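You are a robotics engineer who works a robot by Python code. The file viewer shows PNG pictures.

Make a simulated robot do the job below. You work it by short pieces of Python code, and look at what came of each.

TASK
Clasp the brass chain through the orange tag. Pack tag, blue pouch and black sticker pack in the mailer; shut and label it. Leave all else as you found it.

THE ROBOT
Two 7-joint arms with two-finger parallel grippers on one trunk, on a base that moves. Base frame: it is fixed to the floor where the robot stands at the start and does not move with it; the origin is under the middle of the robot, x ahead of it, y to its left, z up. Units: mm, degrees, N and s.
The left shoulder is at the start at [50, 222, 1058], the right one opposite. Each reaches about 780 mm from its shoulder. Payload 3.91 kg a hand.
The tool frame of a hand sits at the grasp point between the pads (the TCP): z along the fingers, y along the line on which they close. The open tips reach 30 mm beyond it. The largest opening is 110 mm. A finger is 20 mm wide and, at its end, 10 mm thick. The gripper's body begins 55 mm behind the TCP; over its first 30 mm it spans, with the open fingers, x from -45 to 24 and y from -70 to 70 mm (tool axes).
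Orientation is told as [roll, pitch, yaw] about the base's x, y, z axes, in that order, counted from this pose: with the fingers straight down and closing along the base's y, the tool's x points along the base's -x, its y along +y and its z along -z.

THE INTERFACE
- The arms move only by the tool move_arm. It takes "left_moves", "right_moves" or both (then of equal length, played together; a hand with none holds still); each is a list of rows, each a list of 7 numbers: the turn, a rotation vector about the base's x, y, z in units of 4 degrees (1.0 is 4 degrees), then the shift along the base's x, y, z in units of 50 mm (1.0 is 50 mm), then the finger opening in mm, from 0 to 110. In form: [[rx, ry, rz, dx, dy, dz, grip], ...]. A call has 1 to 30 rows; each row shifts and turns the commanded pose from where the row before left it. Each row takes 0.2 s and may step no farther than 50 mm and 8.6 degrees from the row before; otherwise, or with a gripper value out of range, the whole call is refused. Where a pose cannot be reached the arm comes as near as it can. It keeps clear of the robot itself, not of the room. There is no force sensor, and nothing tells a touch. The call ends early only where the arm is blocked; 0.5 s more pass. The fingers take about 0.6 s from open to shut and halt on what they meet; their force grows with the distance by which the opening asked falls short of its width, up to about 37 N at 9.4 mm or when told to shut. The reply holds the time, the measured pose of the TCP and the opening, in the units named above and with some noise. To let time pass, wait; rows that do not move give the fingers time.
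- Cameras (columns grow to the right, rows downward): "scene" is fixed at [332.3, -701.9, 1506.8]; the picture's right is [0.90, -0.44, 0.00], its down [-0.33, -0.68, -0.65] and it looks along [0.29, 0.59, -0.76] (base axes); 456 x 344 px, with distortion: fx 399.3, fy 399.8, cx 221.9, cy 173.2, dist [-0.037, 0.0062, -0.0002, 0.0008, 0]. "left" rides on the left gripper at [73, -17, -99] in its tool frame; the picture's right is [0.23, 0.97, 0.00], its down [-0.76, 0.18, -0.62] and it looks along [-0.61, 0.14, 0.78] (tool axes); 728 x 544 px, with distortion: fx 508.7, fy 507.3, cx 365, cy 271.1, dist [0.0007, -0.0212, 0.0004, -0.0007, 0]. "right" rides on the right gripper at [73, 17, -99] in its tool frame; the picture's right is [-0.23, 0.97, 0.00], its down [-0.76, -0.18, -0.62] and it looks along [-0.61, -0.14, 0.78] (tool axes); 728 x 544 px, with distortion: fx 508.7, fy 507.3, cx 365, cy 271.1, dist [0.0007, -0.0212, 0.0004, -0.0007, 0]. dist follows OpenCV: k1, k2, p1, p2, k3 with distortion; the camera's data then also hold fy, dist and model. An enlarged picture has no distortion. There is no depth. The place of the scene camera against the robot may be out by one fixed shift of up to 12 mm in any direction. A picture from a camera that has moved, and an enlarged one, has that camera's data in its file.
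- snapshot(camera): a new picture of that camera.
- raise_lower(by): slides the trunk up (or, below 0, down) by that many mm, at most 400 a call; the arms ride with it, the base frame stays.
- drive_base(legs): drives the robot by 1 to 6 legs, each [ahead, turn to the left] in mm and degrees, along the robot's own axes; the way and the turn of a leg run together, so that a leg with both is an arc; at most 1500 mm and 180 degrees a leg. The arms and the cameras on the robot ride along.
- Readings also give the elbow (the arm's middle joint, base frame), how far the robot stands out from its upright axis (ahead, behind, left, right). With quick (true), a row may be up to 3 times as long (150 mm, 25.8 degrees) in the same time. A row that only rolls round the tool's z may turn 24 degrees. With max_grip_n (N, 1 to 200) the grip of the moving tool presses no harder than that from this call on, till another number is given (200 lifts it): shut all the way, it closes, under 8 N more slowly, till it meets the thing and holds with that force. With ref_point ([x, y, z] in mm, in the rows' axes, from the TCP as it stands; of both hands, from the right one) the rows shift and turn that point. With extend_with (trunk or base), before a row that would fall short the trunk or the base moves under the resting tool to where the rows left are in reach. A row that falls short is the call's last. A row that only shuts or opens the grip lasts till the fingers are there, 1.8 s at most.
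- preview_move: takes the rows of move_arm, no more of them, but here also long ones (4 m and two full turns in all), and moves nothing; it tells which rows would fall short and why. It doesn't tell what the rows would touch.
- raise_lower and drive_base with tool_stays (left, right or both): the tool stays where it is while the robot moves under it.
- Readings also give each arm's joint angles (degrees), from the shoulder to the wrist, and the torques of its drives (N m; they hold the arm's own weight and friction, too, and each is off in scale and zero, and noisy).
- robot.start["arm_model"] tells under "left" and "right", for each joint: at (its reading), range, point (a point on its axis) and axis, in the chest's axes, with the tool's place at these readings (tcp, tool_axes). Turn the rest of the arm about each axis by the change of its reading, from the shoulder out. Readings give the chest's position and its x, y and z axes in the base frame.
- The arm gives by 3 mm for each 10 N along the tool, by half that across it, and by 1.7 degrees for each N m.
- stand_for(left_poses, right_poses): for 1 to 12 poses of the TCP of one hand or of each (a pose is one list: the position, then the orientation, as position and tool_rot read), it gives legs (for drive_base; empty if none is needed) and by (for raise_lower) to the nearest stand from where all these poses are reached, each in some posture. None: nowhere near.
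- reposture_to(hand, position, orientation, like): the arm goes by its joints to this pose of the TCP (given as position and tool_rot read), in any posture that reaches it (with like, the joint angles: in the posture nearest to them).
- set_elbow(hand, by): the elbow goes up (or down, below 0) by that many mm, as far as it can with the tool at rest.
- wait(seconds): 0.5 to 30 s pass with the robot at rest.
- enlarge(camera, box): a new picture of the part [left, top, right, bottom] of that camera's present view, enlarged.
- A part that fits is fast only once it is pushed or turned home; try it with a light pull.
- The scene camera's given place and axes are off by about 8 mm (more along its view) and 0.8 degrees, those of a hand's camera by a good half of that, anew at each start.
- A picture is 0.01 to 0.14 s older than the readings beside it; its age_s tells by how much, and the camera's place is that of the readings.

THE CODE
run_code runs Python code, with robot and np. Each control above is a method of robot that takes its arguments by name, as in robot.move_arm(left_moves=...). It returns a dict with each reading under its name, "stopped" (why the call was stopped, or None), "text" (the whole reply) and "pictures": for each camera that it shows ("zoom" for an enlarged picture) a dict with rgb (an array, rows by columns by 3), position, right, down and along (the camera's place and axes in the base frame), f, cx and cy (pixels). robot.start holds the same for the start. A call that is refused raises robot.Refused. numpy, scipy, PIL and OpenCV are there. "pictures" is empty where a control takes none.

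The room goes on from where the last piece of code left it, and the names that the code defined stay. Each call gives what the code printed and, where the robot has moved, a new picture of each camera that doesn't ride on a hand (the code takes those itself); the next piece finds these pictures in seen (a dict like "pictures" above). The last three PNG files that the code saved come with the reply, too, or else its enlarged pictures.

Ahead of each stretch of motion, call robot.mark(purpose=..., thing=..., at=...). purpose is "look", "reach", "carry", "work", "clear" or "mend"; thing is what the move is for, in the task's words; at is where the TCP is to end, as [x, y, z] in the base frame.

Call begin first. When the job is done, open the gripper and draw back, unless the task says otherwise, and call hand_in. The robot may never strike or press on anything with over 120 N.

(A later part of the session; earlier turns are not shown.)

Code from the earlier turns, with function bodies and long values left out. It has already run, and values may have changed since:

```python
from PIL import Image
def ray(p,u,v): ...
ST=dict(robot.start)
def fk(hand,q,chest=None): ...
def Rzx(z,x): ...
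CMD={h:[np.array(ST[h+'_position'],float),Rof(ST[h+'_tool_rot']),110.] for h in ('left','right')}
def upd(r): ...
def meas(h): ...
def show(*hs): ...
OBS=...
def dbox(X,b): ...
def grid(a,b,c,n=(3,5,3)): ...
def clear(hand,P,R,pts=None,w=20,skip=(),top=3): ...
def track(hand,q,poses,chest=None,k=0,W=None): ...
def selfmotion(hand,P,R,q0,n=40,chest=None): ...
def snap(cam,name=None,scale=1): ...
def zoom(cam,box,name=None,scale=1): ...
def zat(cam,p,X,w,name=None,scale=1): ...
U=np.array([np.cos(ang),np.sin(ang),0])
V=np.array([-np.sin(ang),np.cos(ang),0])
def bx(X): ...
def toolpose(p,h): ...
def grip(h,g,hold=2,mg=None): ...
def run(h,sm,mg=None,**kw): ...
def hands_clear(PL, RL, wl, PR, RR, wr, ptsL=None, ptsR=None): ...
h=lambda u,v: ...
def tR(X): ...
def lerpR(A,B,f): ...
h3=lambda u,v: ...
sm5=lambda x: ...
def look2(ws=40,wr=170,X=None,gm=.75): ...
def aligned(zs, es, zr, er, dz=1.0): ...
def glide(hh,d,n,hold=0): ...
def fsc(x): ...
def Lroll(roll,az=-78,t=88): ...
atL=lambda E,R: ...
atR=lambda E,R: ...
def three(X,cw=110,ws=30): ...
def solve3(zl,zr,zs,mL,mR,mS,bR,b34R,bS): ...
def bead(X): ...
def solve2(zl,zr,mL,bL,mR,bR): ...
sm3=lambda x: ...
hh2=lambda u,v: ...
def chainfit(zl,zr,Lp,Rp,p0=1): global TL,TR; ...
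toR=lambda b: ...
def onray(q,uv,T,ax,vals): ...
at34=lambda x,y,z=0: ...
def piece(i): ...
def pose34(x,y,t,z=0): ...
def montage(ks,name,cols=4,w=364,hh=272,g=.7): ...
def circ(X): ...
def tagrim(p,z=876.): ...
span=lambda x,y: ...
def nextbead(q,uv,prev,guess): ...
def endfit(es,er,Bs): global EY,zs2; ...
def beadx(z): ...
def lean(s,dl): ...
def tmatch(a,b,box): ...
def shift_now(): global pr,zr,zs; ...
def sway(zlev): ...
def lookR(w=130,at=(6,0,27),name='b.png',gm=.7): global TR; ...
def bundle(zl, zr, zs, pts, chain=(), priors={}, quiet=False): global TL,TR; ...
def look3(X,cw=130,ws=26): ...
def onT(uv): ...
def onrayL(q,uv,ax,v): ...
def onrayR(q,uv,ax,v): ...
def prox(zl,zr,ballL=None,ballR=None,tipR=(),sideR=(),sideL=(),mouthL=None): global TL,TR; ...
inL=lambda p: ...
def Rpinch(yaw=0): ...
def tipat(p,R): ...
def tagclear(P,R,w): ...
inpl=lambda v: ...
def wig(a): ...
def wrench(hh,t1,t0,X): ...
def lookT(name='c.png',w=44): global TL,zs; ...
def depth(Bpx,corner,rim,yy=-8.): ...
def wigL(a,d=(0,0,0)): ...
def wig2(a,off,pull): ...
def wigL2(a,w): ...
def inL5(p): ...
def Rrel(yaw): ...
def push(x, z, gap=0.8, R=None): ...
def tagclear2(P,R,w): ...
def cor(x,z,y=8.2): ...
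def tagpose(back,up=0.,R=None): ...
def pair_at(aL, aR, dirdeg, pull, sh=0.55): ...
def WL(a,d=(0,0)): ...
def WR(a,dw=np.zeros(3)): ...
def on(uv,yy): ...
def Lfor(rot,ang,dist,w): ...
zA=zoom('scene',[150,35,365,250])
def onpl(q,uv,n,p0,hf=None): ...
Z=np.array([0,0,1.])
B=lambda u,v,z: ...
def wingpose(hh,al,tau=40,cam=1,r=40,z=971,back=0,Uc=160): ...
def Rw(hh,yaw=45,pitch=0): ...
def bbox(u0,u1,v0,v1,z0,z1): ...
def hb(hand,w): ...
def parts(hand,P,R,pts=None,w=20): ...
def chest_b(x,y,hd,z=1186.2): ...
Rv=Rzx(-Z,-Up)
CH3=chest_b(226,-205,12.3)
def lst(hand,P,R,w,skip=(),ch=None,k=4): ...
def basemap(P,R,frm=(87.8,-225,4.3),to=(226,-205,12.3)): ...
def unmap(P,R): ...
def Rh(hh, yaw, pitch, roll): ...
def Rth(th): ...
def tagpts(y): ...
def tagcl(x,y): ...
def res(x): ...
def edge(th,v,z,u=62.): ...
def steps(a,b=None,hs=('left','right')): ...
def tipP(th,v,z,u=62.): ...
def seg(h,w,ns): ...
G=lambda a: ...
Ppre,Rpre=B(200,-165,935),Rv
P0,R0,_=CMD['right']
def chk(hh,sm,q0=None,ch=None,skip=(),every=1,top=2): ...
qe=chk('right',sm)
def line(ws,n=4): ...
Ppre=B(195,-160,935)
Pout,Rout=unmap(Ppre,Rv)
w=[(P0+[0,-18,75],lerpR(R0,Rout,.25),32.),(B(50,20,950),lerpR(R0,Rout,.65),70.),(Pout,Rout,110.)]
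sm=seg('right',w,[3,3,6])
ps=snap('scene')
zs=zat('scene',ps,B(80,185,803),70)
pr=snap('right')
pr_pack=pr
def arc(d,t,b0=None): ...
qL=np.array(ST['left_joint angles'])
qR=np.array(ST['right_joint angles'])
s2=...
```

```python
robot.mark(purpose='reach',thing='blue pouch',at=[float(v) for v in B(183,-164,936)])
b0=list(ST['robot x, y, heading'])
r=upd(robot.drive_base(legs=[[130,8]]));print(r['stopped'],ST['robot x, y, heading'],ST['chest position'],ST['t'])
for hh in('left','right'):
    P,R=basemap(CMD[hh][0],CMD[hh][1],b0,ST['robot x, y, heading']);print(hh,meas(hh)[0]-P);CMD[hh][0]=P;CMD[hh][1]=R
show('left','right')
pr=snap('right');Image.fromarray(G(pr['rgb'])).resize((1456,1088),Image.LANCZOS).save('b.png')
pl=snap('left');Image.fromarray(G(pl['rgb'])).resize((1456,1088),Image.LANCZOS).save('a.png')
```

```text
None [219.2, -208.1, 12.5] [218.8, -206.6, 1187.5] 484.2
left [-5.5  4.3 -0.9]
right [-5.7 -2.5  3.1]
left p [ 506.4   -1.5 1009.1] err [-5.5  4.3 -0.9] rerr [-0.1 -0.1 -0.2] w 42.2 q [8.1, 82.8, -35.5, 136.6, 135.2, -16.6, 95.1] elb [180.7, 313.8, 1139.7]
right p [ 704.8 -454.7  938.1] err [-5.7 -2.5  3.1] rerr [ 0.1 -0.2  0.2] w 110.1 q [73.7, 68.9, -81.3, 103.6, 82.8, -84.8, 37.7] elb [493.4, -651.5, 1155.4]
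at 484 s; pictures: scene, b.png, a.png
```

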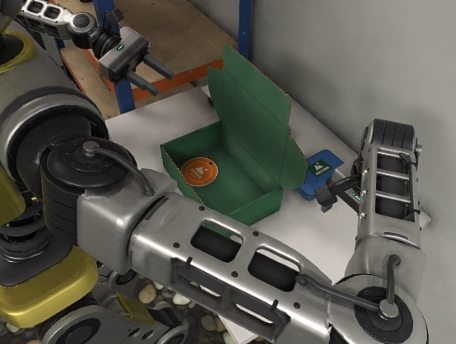

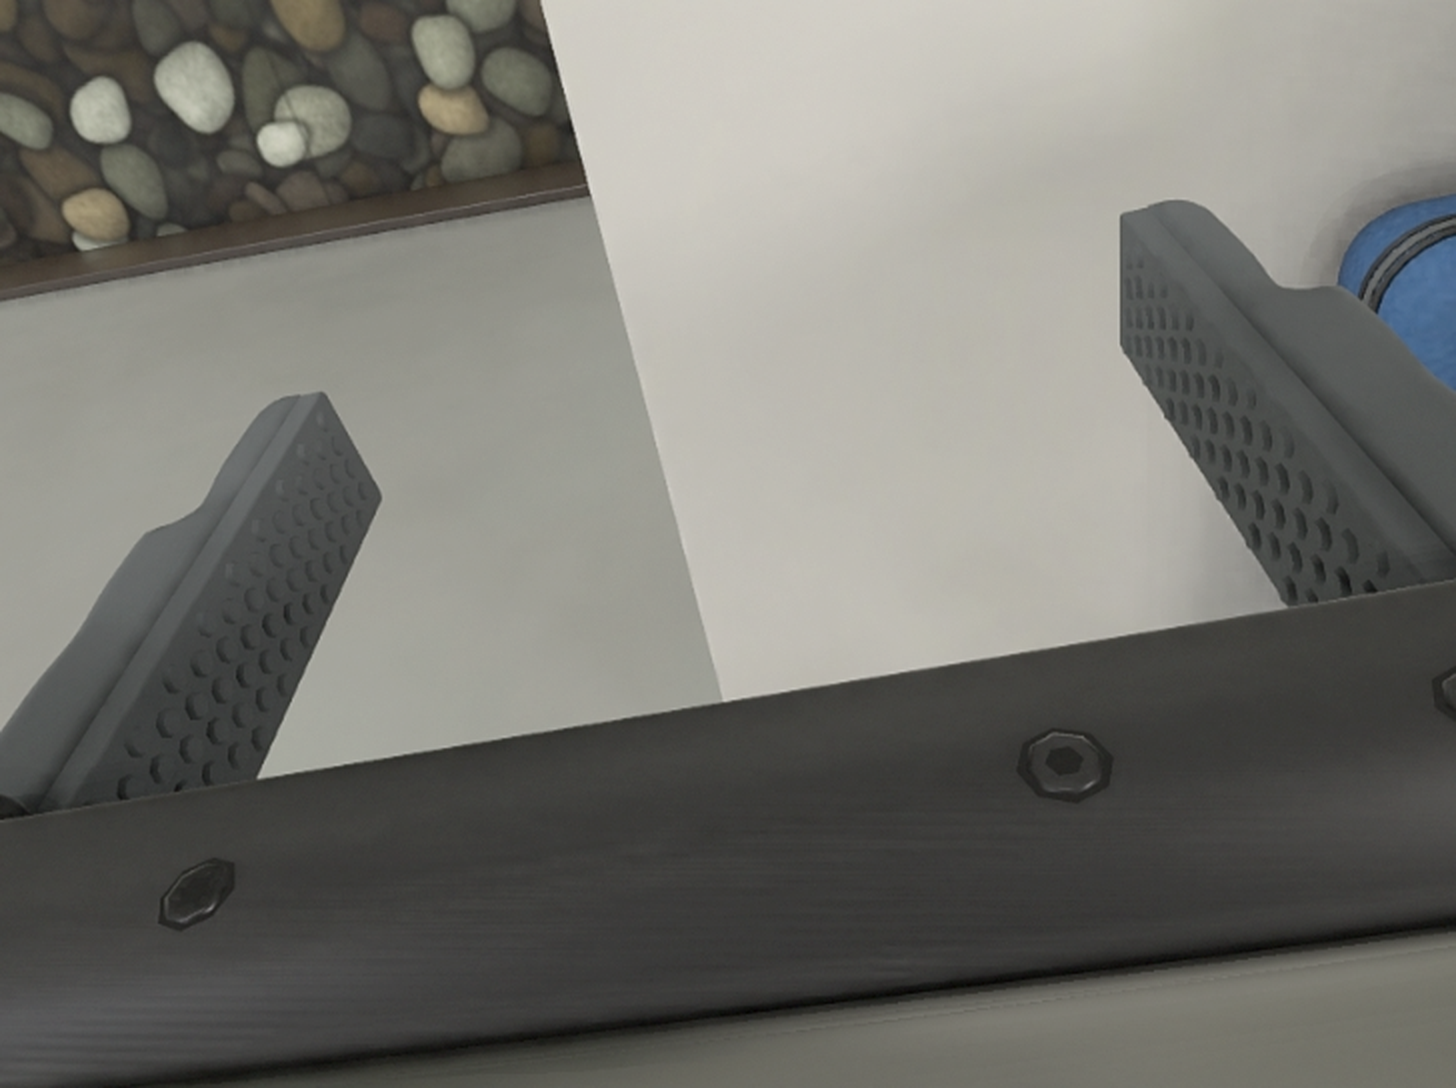

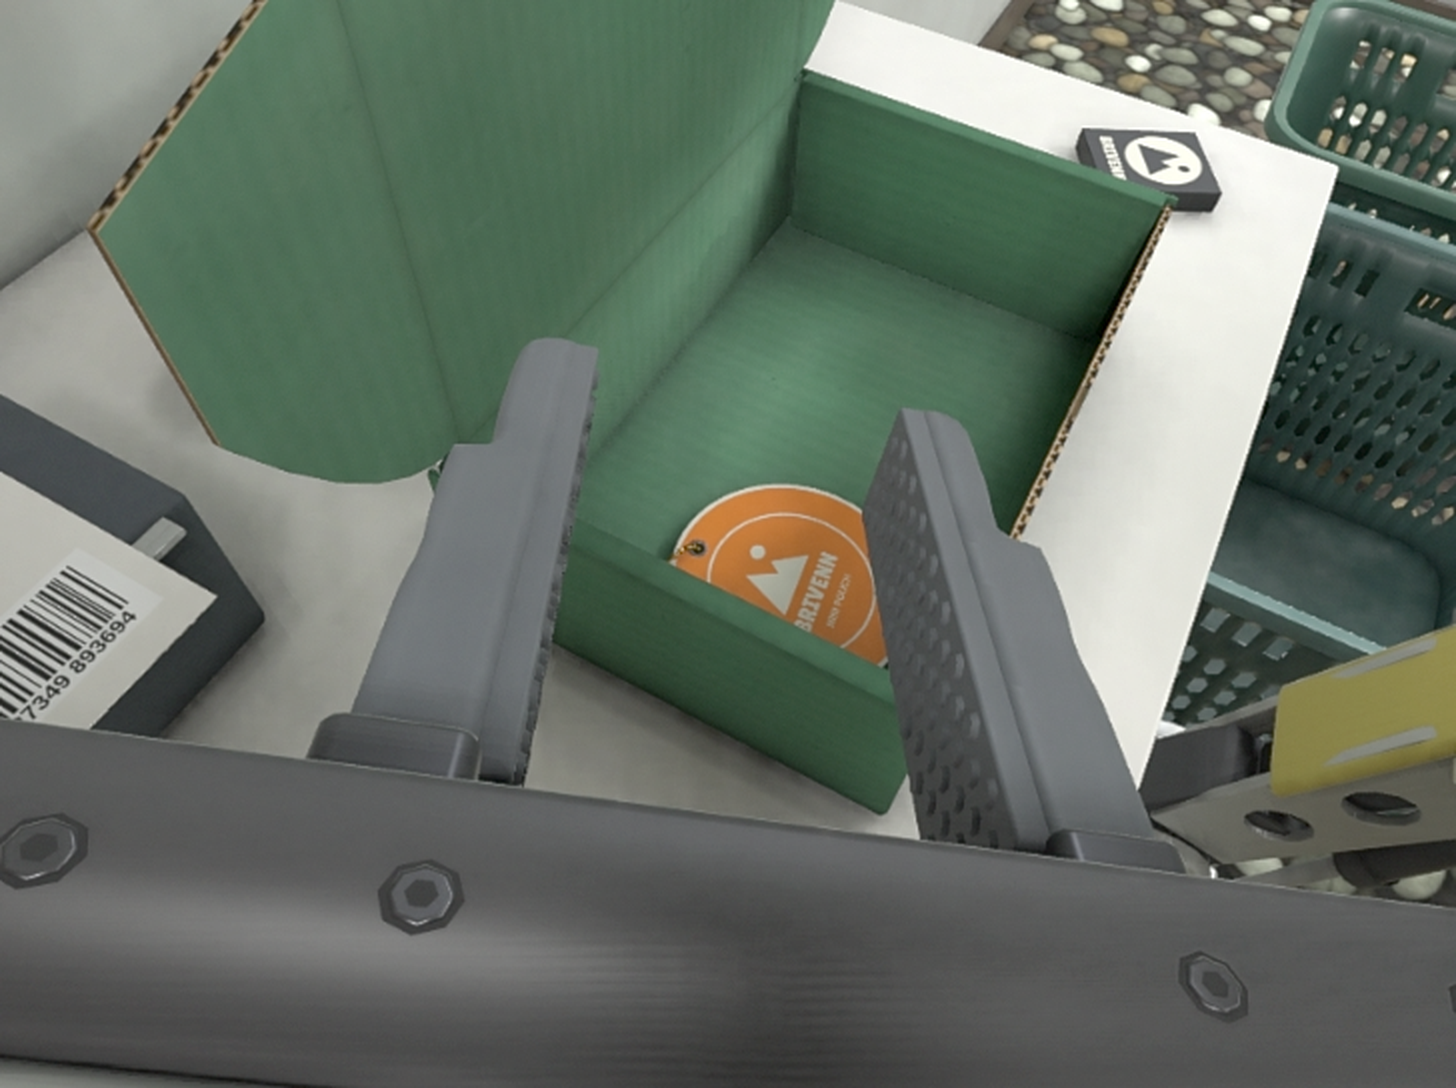

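```python
CMD['left'][0]=meas('left')[0]-np.array([-1,2.7,-1.5]);CMD['right'][0]=meas('right')[0]-np.array([-.8,-2.7,2.5])
for nm,u,z in [('BR rim out',(803,70),875),('BR floor',(791,224),803),('FR rim out',(1176,200),875),('FL bottom',(886,814),800),('FR floor',(1092,340),803),('table FR',(1338,168),800)]: print(nm,bx(onpl(pl,u,Z,np.array([0,0,z]),h)).round(1))
for nm,u in [('wing top corner',(92,231)),('wing low',(217,443)),('crease low',(457,440)),('crease hi',(337,0))]: print(nm,bx(onpl(pl,u,U,B(158,0,0),h)).round(1))
# triangulate the left wing's top corner with the scene camera
def tri2(*a):
    A=np.zeros((3,3));b=np.zeros(3)
    for q,uv in a:
        o,d=ray(q,*uv);d=d/np.linalg.norm(d);M=np.eye(3)-np.outer(d,d);A+=M;b+=M@o
    X=np.linalg.solve(A,b);return X,[round(float(np.linalg.norm(np.cross(X-ray(q,*uv)[0],ray(q,*uv)[1]/np.linalg.norm(ray(q,*uv)[1])))),1) for q,uv in a]
X,e=tri2((pl,h(92,231)),(zA,h3(443,152)));print('wing top',bx(X),e)
X,e=tri2((pl,h(217,443)),(zA,h3(443,240)));print('wing low',bx(X),e)
X,e=tri2((pl,h(803,70)),(zA,h3(805,742)));print('BR',bx(X),e)
# sticker pack
for nm,u in dict(a=(1081,128),b=(1195,130),c=(1221,193)).items(): print(nm,onpl(pl,u,Z,np.array([0,0,813.]),h).round(1))
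for nm,u in dict(a=(1208,205),b=(1418,36),c=(1040,0)).items(): print(nm,onpl(pr_pack,u,Z,np.array([0,0,813.]),h).round(1))
print('pouch near-right',[onpl(pr,u,Z,np.array([0,0,z]),h).round() for u,z in [((1338,272),812),((1380,215),812),((1450,197),812),((1378,312),838),((1450,237),838)]])
```

```text
BR rim out [158.4   1.6 875. ]
BR floor [153.    8.5 803. ]
FR rim out [ -0.1   1.6 875. ]
FL bottom [  0.1 246.1 800. ]
FR floor [  5.8   8.1 803. ]
table FR [ -69.8 -186.7  800. ]
wing top corner [ 158.   299.4 1000.9]
wing low [158.  299.3 945.3]
crease low [158.  236.  879.6]
crease hi [ 158.   235.2 1010.2]
wing top [158.8 298.8 999.7] [0.5, 0.5]
wing low [157.  300.4 948.2] [1.2, 1.2]
BR [159.3   0.9 874.9] [0.7, 0.7]
a [ 574.1 -429.4  813. ]
b [ 526.3 -465.5  813. ]
c [ 498.2 -423.7  813. ]
a [ 572.7 -435.9  813. ]
b [ 545.1 -396.1  813. ]
c [ 522.9 -471.5  813. ]
pouch near-right [array([ 742., -313.,  812.]), array([ 729., -307.,  812.]), array([ 726., -293.,  812.]), array([ 739., -317.,  838.]), array([ 723., -308.,  838.])]
at 484 s; pictures: none, as the robot has not moved
```

```python
P0,R0,_=CMD['right']
w=[(B(288,-105,925),Rv,110.),(B(288,0,912),Rv,110.)]
sm=seg('right',w,[3,4]);steps(sm,None,('right',))
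qe=chk('right',sm,skip=('table',),top=3)
```

```text
right 7 rows, max turn 0.1 max step 45.9
0 [ 206. -148.  933.] [ 74.  63. -81.  97.  82. -85.  37.] [ 514. -632. 1149.] [(29, 'body', 'wingR'), (36, 'finA', 'wingR'), (40, 'tipA', 'wingR')] 
1 [ 247. -127.  929.] [ 75.  54. -82.  86.  82. -86.  35.] [ 545. -598. 1142.] [(39, 'cam', 'wingR'), (55, 'body', 'wingR'), (55, 'house', 'wingR')] 
2 [ 280. -104.  925.] [ 76.  46. -82.  76.  81. -86.  33.] [ 569. -563. 1138.] [(21, 'cam', 'wingR'), (50, 'cam', 'wingR2'), (54, 'tipA', 'pouch')] 
3 [288. -75. 921.] [ 76.  42. -82.  73.  81. -86.  35.] [ 580. -541. 1135.] [(20, 'cam', 'wingR'), (28, 'cam', 'wingR2'), (49, 'tipA', 'pouch')] 
4 [288. -44. 917.] [ 76.  38. -83.  73.  80. -86.  38.] [ 587. -523. 1132.] [(20, 'cam', 'wingR'), (20, 'cam', 'wingR2'), (26, 'cam', 'lid')] 
5 [288. -14. 914.] [ 76.  34. -83.  71.  79. -86.  41.] [ 594. -503. 1128.] [(19, 'cam', 'flap'), (20, 'cam', 'lid'), (21, 'cam', 'wingR')] 
6 [288.   0. 912.] [ 76.  32. -83.  70.  79. -86.  42.] [ 597. -493. 1127.] [(19, 'cam', 'flap'), (20, 'cam', 'lid'), (21, 'cam', 'wingR')]
at 484 s; pictures: none, as the robot has not moved
```

```python
robot.mark(purpose='reach',thing='blue pouch',at=[float(v) for v in sm[-1][0]])
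run('right',sm)
pr=snap('right');TR=toolpose(pr,'right');Image.fromarray(G(pr['rgb'])).resize((1456,1088),Image.LANCZOS).save('b.png')
q=np.array(ST['right_joint angles']);f=fk('right',q);print(clear('right',*meas('right'),f[2],110,('table',),8))
```

```text
t 486.1
right p [ 792.4 -284.5  913.5] err [-0.1 -2.4  1.5] rerr [ 0.  -0.2  0.3] w 110.1 q [76.1, 32.2, -82.3, 71.3, 78.7, -86.3, 41.8] elb [595.2, -498.3, 1127.4]
[(18, 'cam', 'flap'), (19, 'cam', 'lid'), (20, 'cam', 'wingR'), (20, 'cam', 'wingR2'), (41, 'tipA', 'pouch'), (52, 'fore', 'flap'), (52, 'tipB', 'pouch'), (58, 'finA', 'pouch')]
at 486 s; pictures: scene, b.png
```

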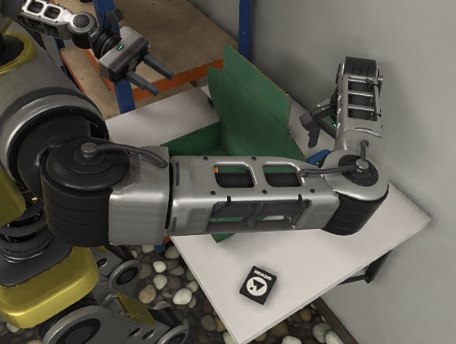

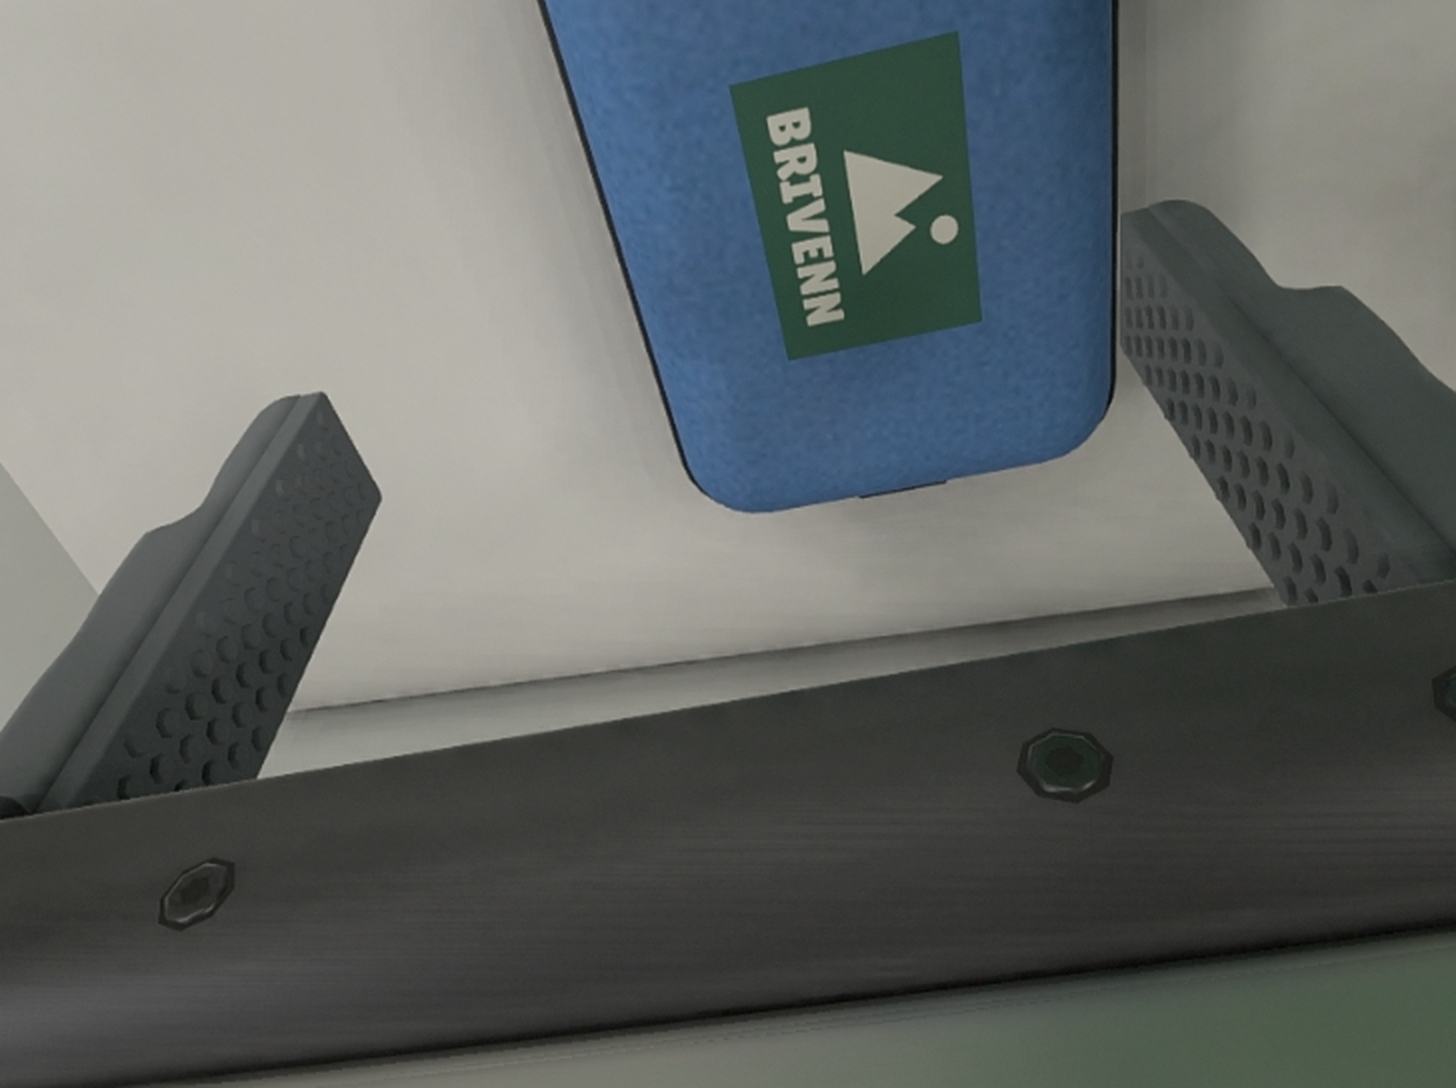

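```python
z0=zA
pts={}
for nm,u,v in [('nearR',(730,86),(967,689)),('farR',(789,360),(1045,642)),('farL',(982,321),(1002,600)),('sun',(944,229),(972,623))]:
    X,e=tri2((pr,h(*u)),(z0,h3(*v)));print(nm,X.round(1),e);pts[nm]=X
for zt in(836,840,844):
    C=np.array([onpl(pr,u,Z,np.array([0,0,zt]),h) for u in[(730,86),(789,360),(982,321),(958,31)]])
    c=C.mean(0);ax=(C[1]+C[2]-C[0]-C[3]);ax/=np.linalg.norm(ax);ay=np.cross(Z,ax);print(zt,'centre',c.round(1),'yaw',np.degrees(np.arctan2(ax[1],ax[0])).round(1))
    for nm,u,dz in [('right edge',(538,0),-9),('right edge',(680,455),-9),('left edge',(1118,0),-9),('left edge',(1114,390),-9),('far top',(800,508),-3),('far top',(1030,463),-3),('zip pull',(900,491),-9)]:
        X=onpl(pr,u,Z,np.array([0,0,zt+dz]),h)-c;print('   ',nm,round(X@ax,1),round(X@ay,1))
```

```text
nearR [ 765.7 -280.2  844.5] [1.0, 1.0]
farR [ 813.1 -273.2  847.3] [0.6, 0.6]
farL [ 813.  -237.8  841.1] [1.3, 1.3]
sun [ 792.4 -245.4  842.6] [0.6, 0.6]
836 centre [ 791.5 -258.5  836. ] yaw 8.7
    right edge -43.7 -46.7
    right edge 48.5 -46.8
    left edge -22.6 46.2
    left edge 53.0 45.9
    far top 64.2 -23.3
    far top 63.4 26.8
    zip pull 69.1 -1.0
840 centre [ 790.  -258.9  840. ] yaw 8.7
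    right edge -42.6 -45.7
    right edge 47.5 -45.8
    left edge -22.1 45.2
    left edge 52.0 45.0
    far top 62.8 -22.8
    far top 62.0 26.2
    zip pull 67.7 -0.9
844 centre [ 788.4 -259.4  844. ] yaw 8.7
    right edge -41.6 -44.7
    right edge 46.6 -44.7
    left edge -21.5 44.2
    left edge 50.9 44.0
    far top 61.4 -22.3
    far top 60.6 25.6
    zip pull 66.3 -0.9
at 486 s; pictures: none, as the robot has not moved
```

```python
Up=np.array([np.cos(np.radians(8.7)),np.sin(np.radians(8.7)),0]);Rv=Rzx(-Z,-Up)
err=np.array([-.1,-2.2,1.5])
Pg=np.array([788.8,-259.2,841.])
w=[(Pg-err*[1,.5,1]+[0,0,48],Rv,110.),(Pg-err*[1,.5,1],Rv,110.)]
sm=seg('right',w,[2,3]);qe=chk('right',sm,skip=('table',),top=6)
```

```text
0 [288.   8. 904.] [ 75.  30. -83.  70.  78. -85.  43.] [ 599. -487. 1120.] [(19, 'cam', 'flap'), (20, 'cam', 'lid'), (21, 'cam', 'wingR'), (21, 'cam', 'wingR2'), (32, 'tipA', 'pouch'), (38, 'tipB', 'pouch')] 
1 [287.  21. 888.] [ 74.  28. -83.  68.  77. -84.  44.] [ 599. -476. 1113.] [(17, 'tipA', 'pouch'), (18, 'tipB', 'pouch'), (19, 'cam', 'lid'), (22, 'cam', 'flap'), (22, 'cam', 'wingR'), (22, 'cam', 'wingR2')] 
2 [287.  24. 868.] [ 72.  27. -84.  66.  76. -82.  43.] [ 598. -470. 1104.] [(5, 'tipB', 'pouch'), (11, 'tipA', 'pouch'), (14, 'finB', 'pouch'), (17, 'finA', 'pouch'), (19, 'cam', 'lid'), (23, 'cam', 'wingR')] 
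3 [287.  24. 848.] [ 71.  26. -85.  64.  76. -80.  42.] [ 596. -466. 1095.] [(5, 'finB', 'pouch'), (5, 'tipB', 'pouch'), (11, 'finA', 'pouch'), (11, 'tipA', 'pouch'), (19, 'cam', 'lid'), (22, 'fore', 'wingR')] 
4 [287.  24. 840.] [ 70.  25. -85.  63.  75. -79.  42.] [ 596. -463. 1091.] [(5, 'finB', 'pouch'), (5, 'tipB', 'pouch'), (11, 'finA', 'pouch'), (11, 'tipA', 'pouch'), (16, 'fore', 'wingR'), (17, 'fore', 'wingR2')]
at 486 s; pictures: none, as the robot has not moved
```

```python
robot.mark(purpose='reach',thing='blue pouch',at=[float(v) for v in Pg])
run('right',sm)
pr=snap('right');TR=toolpose(pr,'right');Image.fromarray(G(pr['rgb'])).resize((1456,1088),Image.LANCZOS).save('a.png')
print(meas('right')[0]-Pg)
if abs((meas('right')[0]-Pg)[2])<4 and not ST['stopped']:
    grip('right',70,hold=1,mg=20)
    pr=snap('right');TR=toolpose(pr,'right');Image.fromarray(G(pr['rgb'])).resize((1456,1088),Image.LANCZOS).save('b.png')
```

```text
t 487.6
right p [ 787.5 -260.5  841.3] err [-1.4 -2.4  1.8] rerr [ 0.  -0.1  0.2] w 110.1 q [70.2, 26.3, -85.6, 64.3, 75.8, -78.2, 42.3] elb [595.0, -468.7, 1094.1]
[-1.3 -1.3  0.3]
right asked 70 reads 89.4 t 489.6 None
at 490 s; pictures: scene, a.png, b.png
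```

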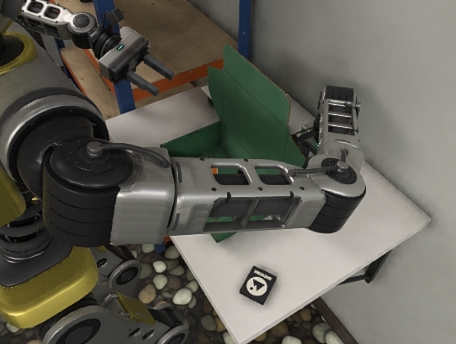

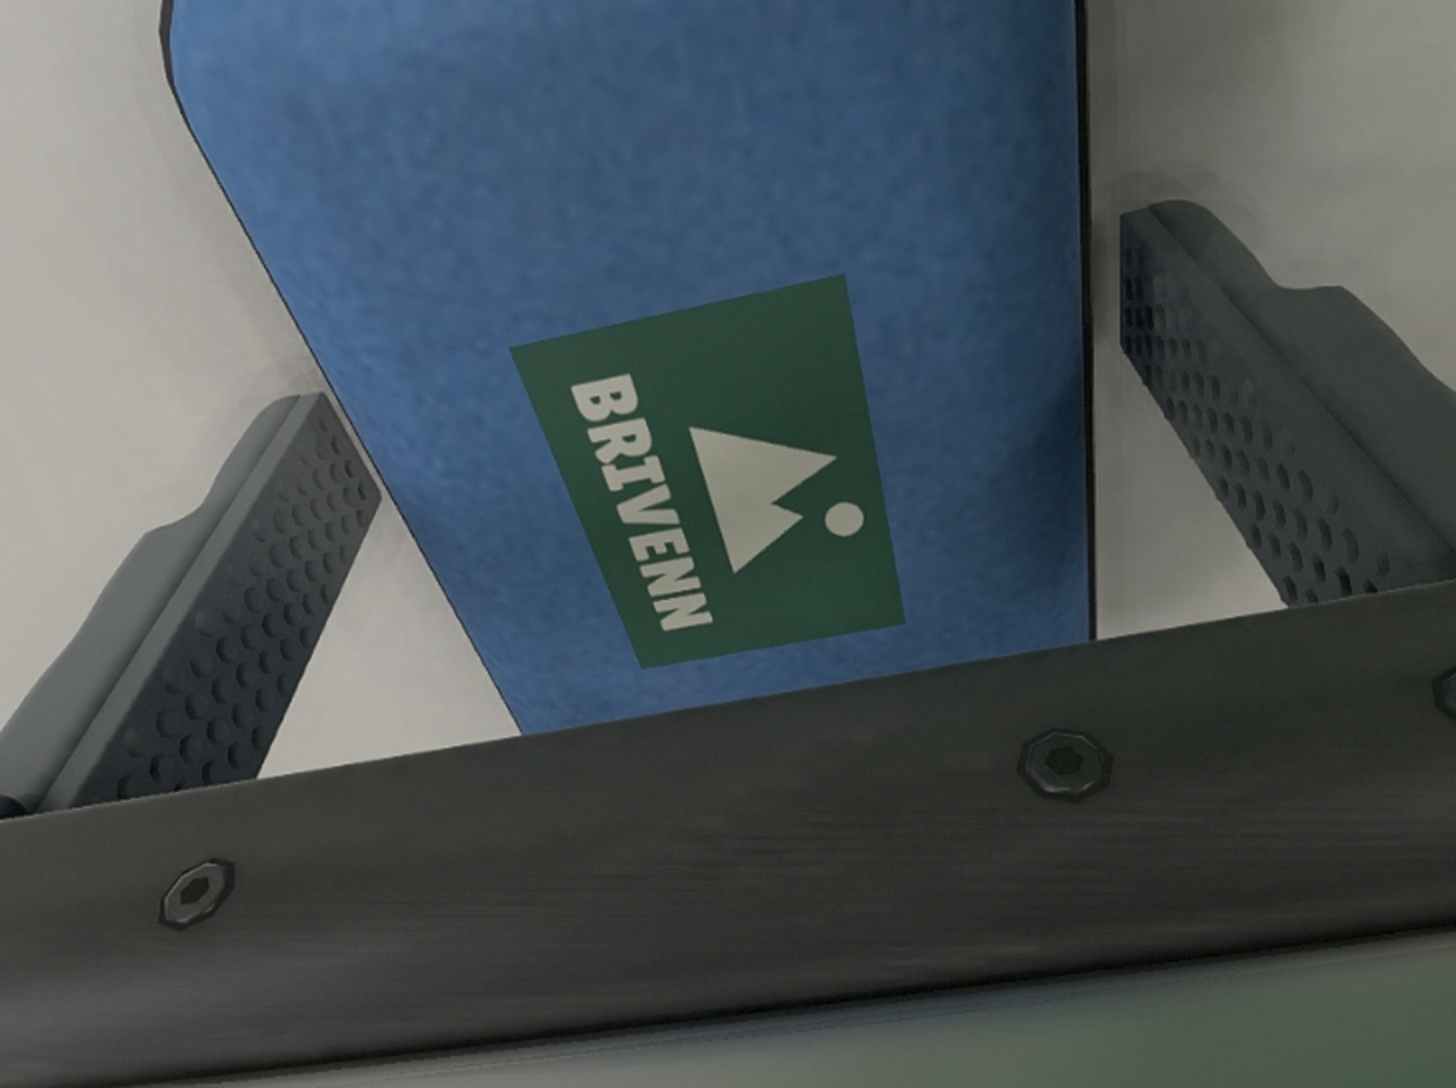

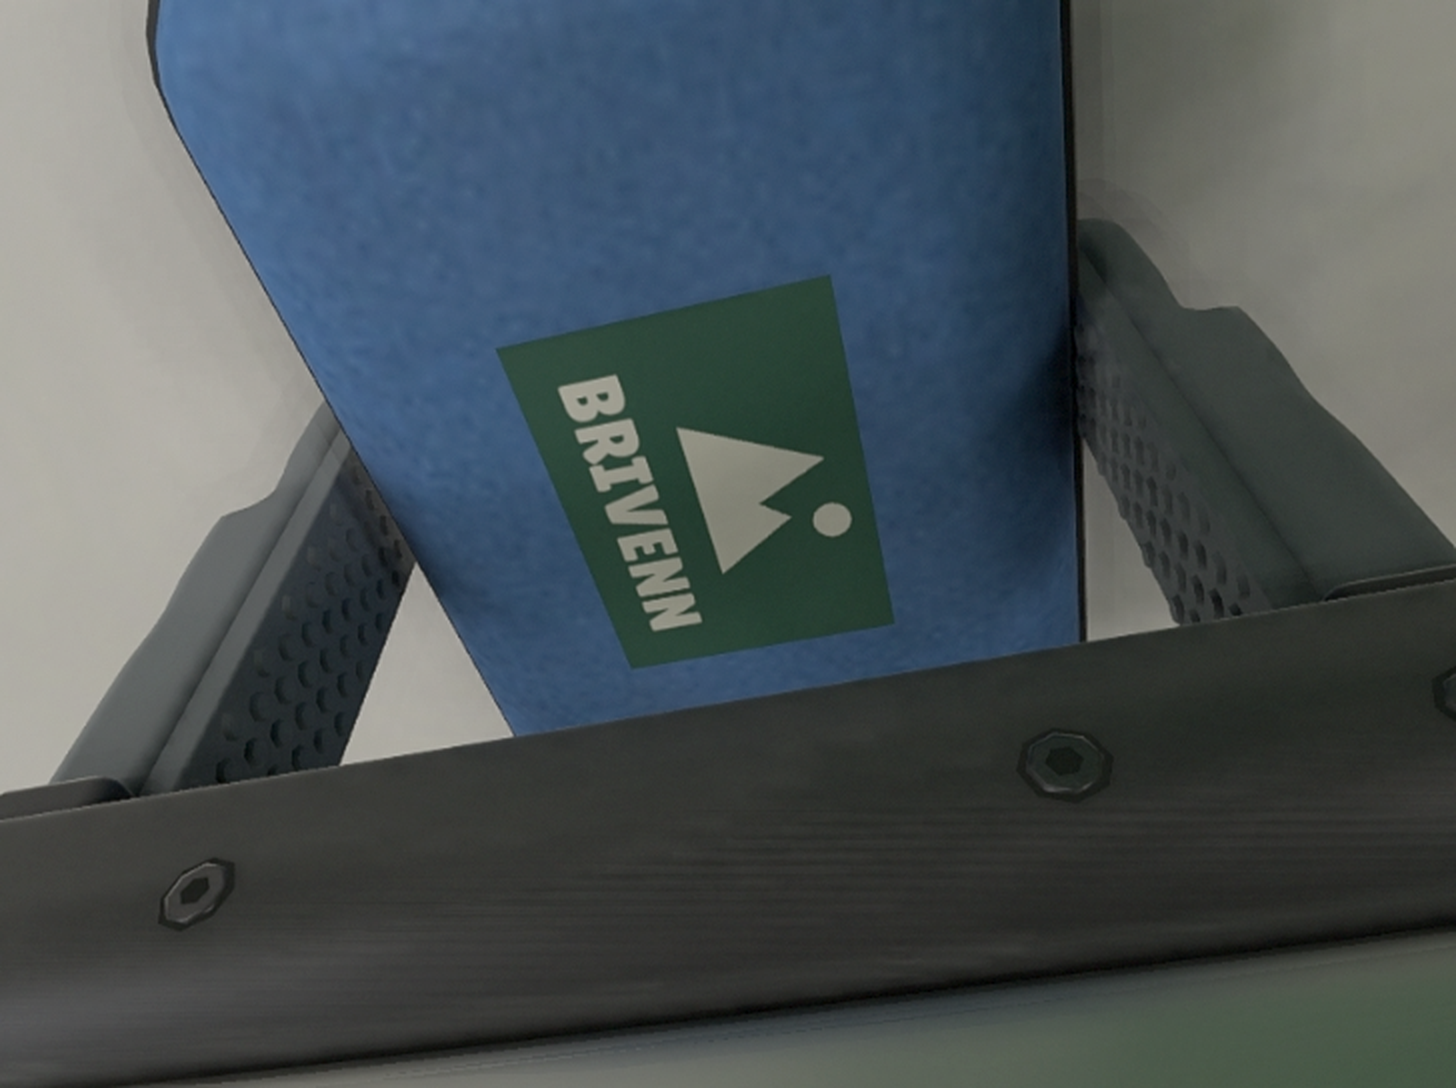

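```python
C=np.array([tR(onpl(pr,u,Z,np.array([0,0,843.5]),h)) for u in[(497,349),(632,668),(894,623),(830,275)]]);print(C.round(1),C.mean(0).round(1))
print([tR(onpl(pr,u,Z,np.array([0,0,834.5]),h)).round(1) for u in [(148,30),(158,85),(180,140),(515,737),(1071,0),(1086,640)]])
pc=C.mean(0)*[1,1,0]
Rb=Rzx(-Z,-U)
P0,R0,_=CMD['right']
w=[(B(288,15,885),Rv,70.),(B(283,-100,915),Rv,70.),(B(225,-155,925),Rv,70.),(B(110,-155,932),Rb,70.),(B(62,-80,935),Rb,70.),(B(74,50,935),Rb,70.),(B(83,84,925),Rb,70.)]
sm=seg('right',w,[2,3,2,3,2,3,2]);steps(sm,None,('right',))
def pouchcl(P,R):
    X=(pc+grid((-1,1),(-1,1),(-1,1),(9,7,3))*[66,45,22]+[0,0,19.5])@R.T+P
    return min((round(float(dbox(X,b_).min())),k) for k,b_ in OBS.items() if k not in('pouch',))
qe=chk('right',[(x[0],x[1],90.) for x in sm],skip=('table','pouch'),top=2);print([pouchcl(x[0],x[1]) for x in sm]);print(min(hands_clear(*CMD['left'],x[0],x[1],90)[0] for x in sm))
```

```text
[[ 25.1 -17.   -3. ]
 [-23.8 -17.2  -2.7]
 [-23.9  17.9  -2.6]
 [ 25.1  18.1  -2.8]] [ 0.6  0.5 -2.8]
[array([ 60.3, -39.7,   5.8]), array([ 55.6, -41.6,   5.8]), array([ 50.4, -42.4,   5.8]), array([-43. , -42.7,   6.3]), array([42.5, 44.6,  6.2]), array([-42.6,  44.3,   6.6])]
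right 17 rows, max turn 1.0 max step 45.3
0 [287.  22. 853.] [ 71.  26. -85.  65.  76. -80.  42.] [ 597. -469. 1099.] [(19, 'cam', 'lid'), (22, 'cam', 'wingR')] 
1 [288.  13. 876.] [ 73.  29. -84.  67.  77. -82.  43.] [ 598. -480. 1109.] [(20, 'cam', 'lid'), (22, 'cam', 'wingR')] 
2 [287. -13. 892.] [ 74.  33. -84.  71.  78. -84.  41.] [ 594. -501. 1118.] [(19, 'cam', 'lid'), (19, 'cam', 'wingR')] 
3 [285. -53. 903.] [ 75.  39. -83.  74.  80. -84.  38.] [ 585. -530. 1125.] [(17, 'cam', 'wingR'), (17, 'cam', 'wingR2')] 
4 [279. -92. 913.] [ 75.  45. -82.  77.  81. -85.  35.] [ 572. -558. 1131.] [(12, 'cam', 'wingR'), (38, 'cam', 'wingR2')] 
5 [ 257. -125.  919.] [ 75.  53. -82.  83.  81. -85.  34.] [ 552. -591. 1137.] [(36, 'cam', 'wingR'), (63, 'house', 'wingR')] 
6 [ 224. -149.  924.] [ 74.  61. -82.  92.  82. -85.  36.] [ 525. -622. 1143.] [(42, 'body', 'wingR'), (53, 'house', 'wingR')] 
7 [ 186. -155.  927.] [ 73.  67. -82. 103.  82. -84.  40.] [ 500. -646. 1149.] [(32, 'body', 'wingR'), (41, 'finA', 'wingR')] 
8 [ 145. -155.  930.] [ 72.  73. -82. 113.  82. -83.  45.] [ 475. -664. 1155.] [(31, 'body', 'wingR'), (40, 'finA', 'wingR')] 
9 [ 109. -143.  932.] [ 71.  77. -82. 122.  81. -83.  52.] [ 460. -674. 1160.] [(26, 'body', 'wingR'), (44, 'house', 'wingR')] 
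10 [  81. -110.  934.] [ 71.  75. -83. 129.  79. -84.  61.] [ 468. -668. 1156.] [(32, 'back', 'wingR'), (45, 'body', 'wingR')] 
11 [ 67. -67. 935.] [ 71.  68. -83. 133.  77. -87.  71.] [ 497. -648. 1145.] [(31, 'back', 'wingR'), (31, 'tipA', 'sideR')] 
12 [ 67. -22. 935.] [ 72.  58. -83. 131.  77. -90.  79.] [ 532. -612. 1132.] [(31, 'back', 'lid'), (31, 'back', 'wingR')] 
13 [ 72.  23. 935.] [ 72.  48. -84. 127.  76. -92.  85.] [ 562. -570. 1121.] [(26, 'back', 'flap'), (26, 'back', 'lid')] 
14 [ 76.  56. 932.] [ 72.  40. -84. 123.  76. -92.  89.] [ 579. -537. 1115.] [(22, 'back', 'flap'), (22, 'back', 'lid')] 
15 [ 81.  76. 927.] [ 72.  36. -85. 120.  75. -92.  90.] [ 587. -516. 1110.] [(17, 'back', 'flap'), (17, 'back', 'lid')] 
16 [ 83.  84. 925.] [ 72.  34. -85. 118.  75. -92.  90.] [ 589. -508. 1108.] [(15, 'back', 'flap'), (15, 'back', 'lid')] 
[(11, 'table'), (34, 'table'), (50, 'table'), (52, 'wingR'), (46, 'wingR'), (37, 'wingR'), (52, 'wingR'), (56, 'wingR'), (55, 'wingR'), (44, 'wingR'), (14, 'wingR'), (24, 'wingR'), (18, 'front'), (18, 'front'), (15, 'lid'), (10, 'lid'), (8, 'lid')]
(117.2, 'ltipA', 'rbody')
at 490 s; pictures: none, as the robot has not moved
```

```python
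w=[(B(289,15,885),Rv,70.),(B(289,-108,915),Rv,70.),(B(228,-158,925),Rv,70.),(B(100,-158,932),Rb,70.),(B(56,-85,935),Rb,70.),(B(72,45,935),Rb,70.),(B(82,84,922),Rb,70.)]
sm=seg('right',w,[2,3,2,3,2,3,2]);steps(sm,None,('right',))
qs=track('right',np.array(ST['right_joint angles']),sm)
print(min(clear('right',x[0],x[1],fk('right',q)[2],90,('table','pouch'),1)[0] for x,q in zip(sm,qs)),[pouchcl(x[0],x[1])[0] for x in sm])
robot.mark(purpose='carry',thing='blue pouch',at=[float(v) for v in B(85,84,844)])
run('right',sm)
pr=snap('right');TR=toolpose(pr,'right');Image.fromarray(G(pr['rgb'])).resize((1456,1088),Image.LANCZOS).save('b.png')
pl=snap('left');Image.fromarray(G(pl['rgb'])).resize((1456,1088),Image.LANCZOS).save('a.png');print(bx(meas('right')[0]),bx(TR[0]))
```

```text
right 17 rows, max turn 1.0 max step 45.4
(16, 'back', 'flap') [11, 34, 50, 56, 51, 45, 56, 59, 58, 47, 22, 30, 18, 18, 15, 11, 9]
t 493.4
right p [ 579.3 -221.3  922.7] err [ 0.3 -1.6  0.7] rerr [0.1 0.1 0.4] w 89.4 q [70.9, 34.9, -84.4, 118.9, 73.8, -92.7, 89.1] elb [586.4, -511.4, 1102.6]
[ 82.2  82.4 922.7] [ 82.2  82.3 922.5]
at 493 s; pictures: scene, b.png, a.png
```

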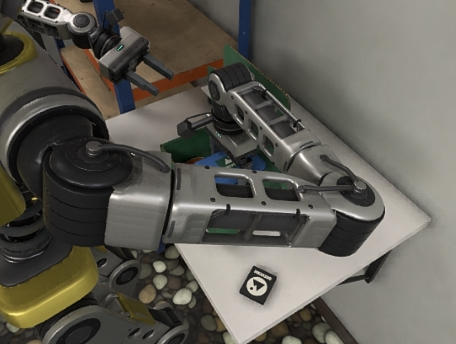

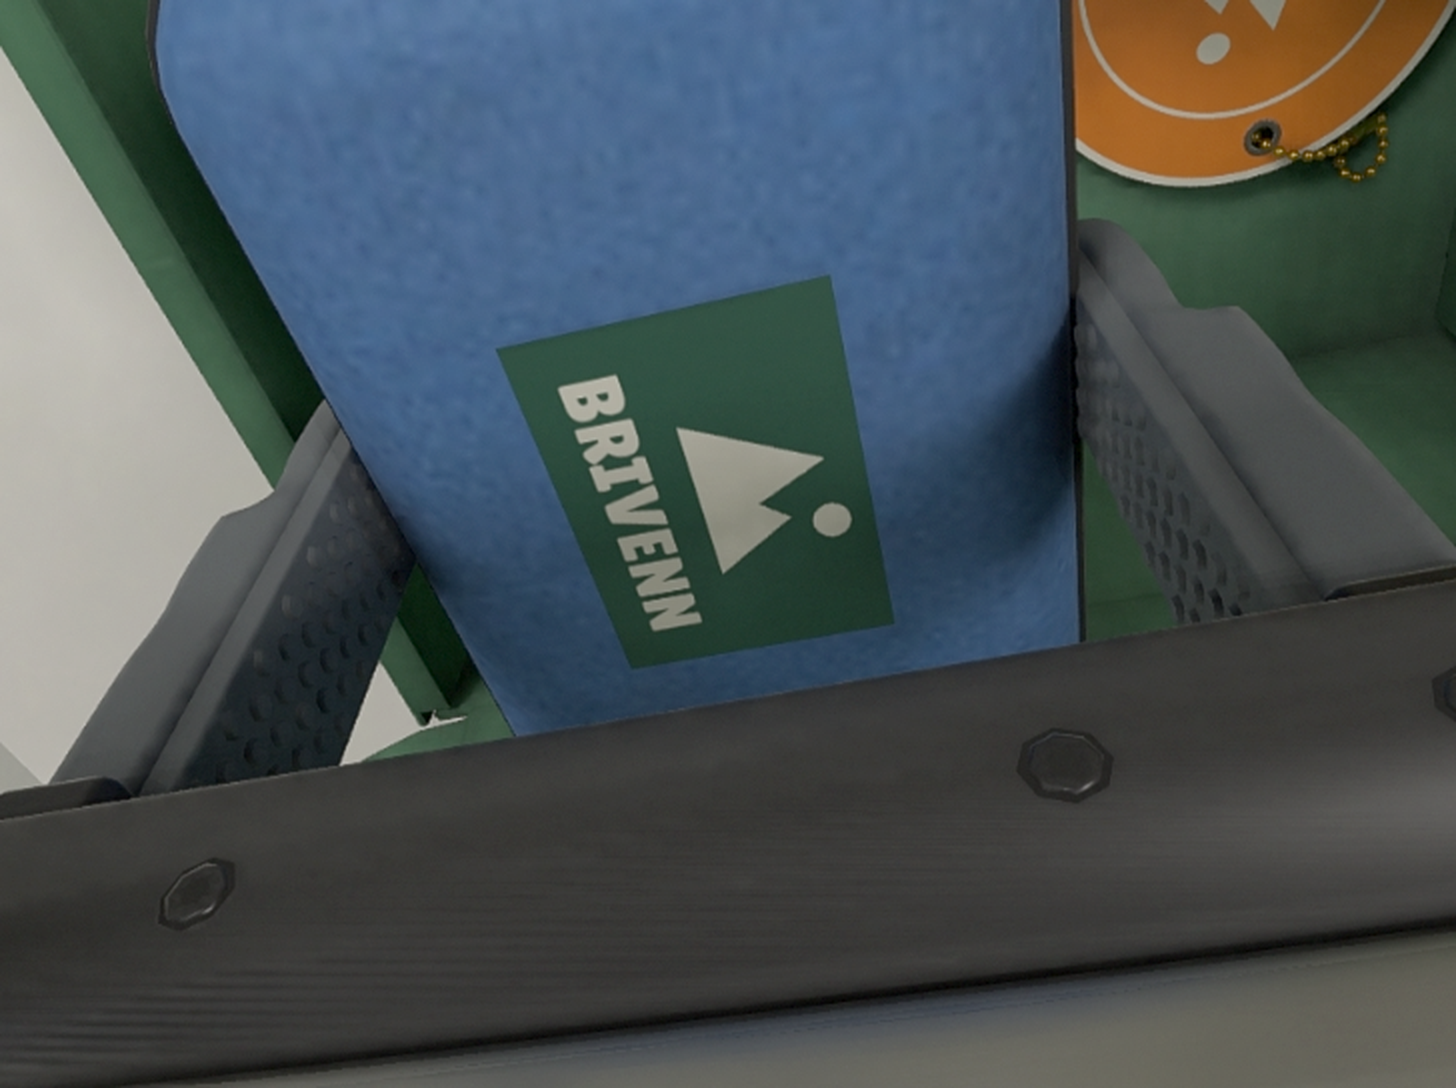

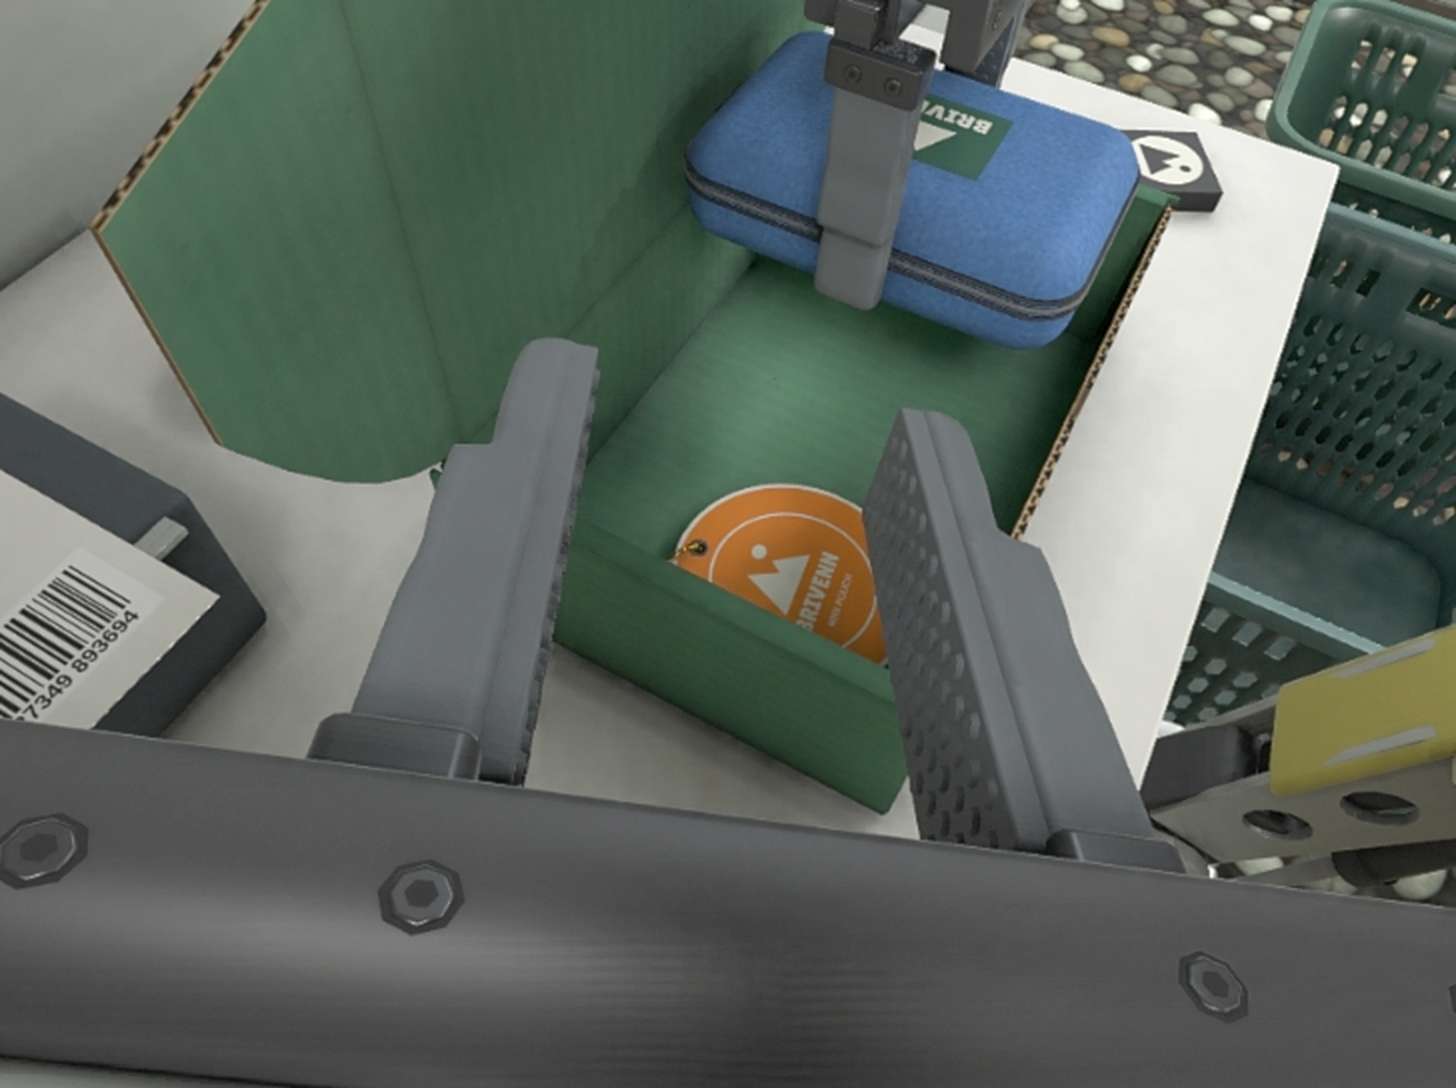

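```python
for nm,u in [('far',(685,155)),('far2',(700,128)),('near',(1140,180)),('near2',(1090,290))]: print(nm,bx(onpl(pl,u,Z,np.array([0,0,914.]),h)).round(1))
for nm,u,z in [('BR in',(450,708),875),('BR out',(424,724),875),('BL floor',(1440,337),803),('back floor',(1290,357),803),('eye',(1263,137),806)]: print(nm,bx(onpl(pr,u,Z,np.array([0,0,z]),h)).round(1))
zr=zoom('right',[600,20,728,116]);Image.fromarray(G(zr['rgb'])).resize((1456,1092),Image.LANCZOS).save('b.png')
```

```text
far [145.  124.9 914. ]
far2 [148.  109.9 914. ]
near [ 14.   57.8 914. ]
near2 [ 12.6 117.1 914. ]
BR in [157.7   6.1 875. ]
BR out [161.1  -1.3 875. ]
BL floor [160.9 239.8 803. ]
back floor [158.5 205.1 803. ]
eye [101.7 192.8 806. ]
at 493 s; pictures: b.png
```

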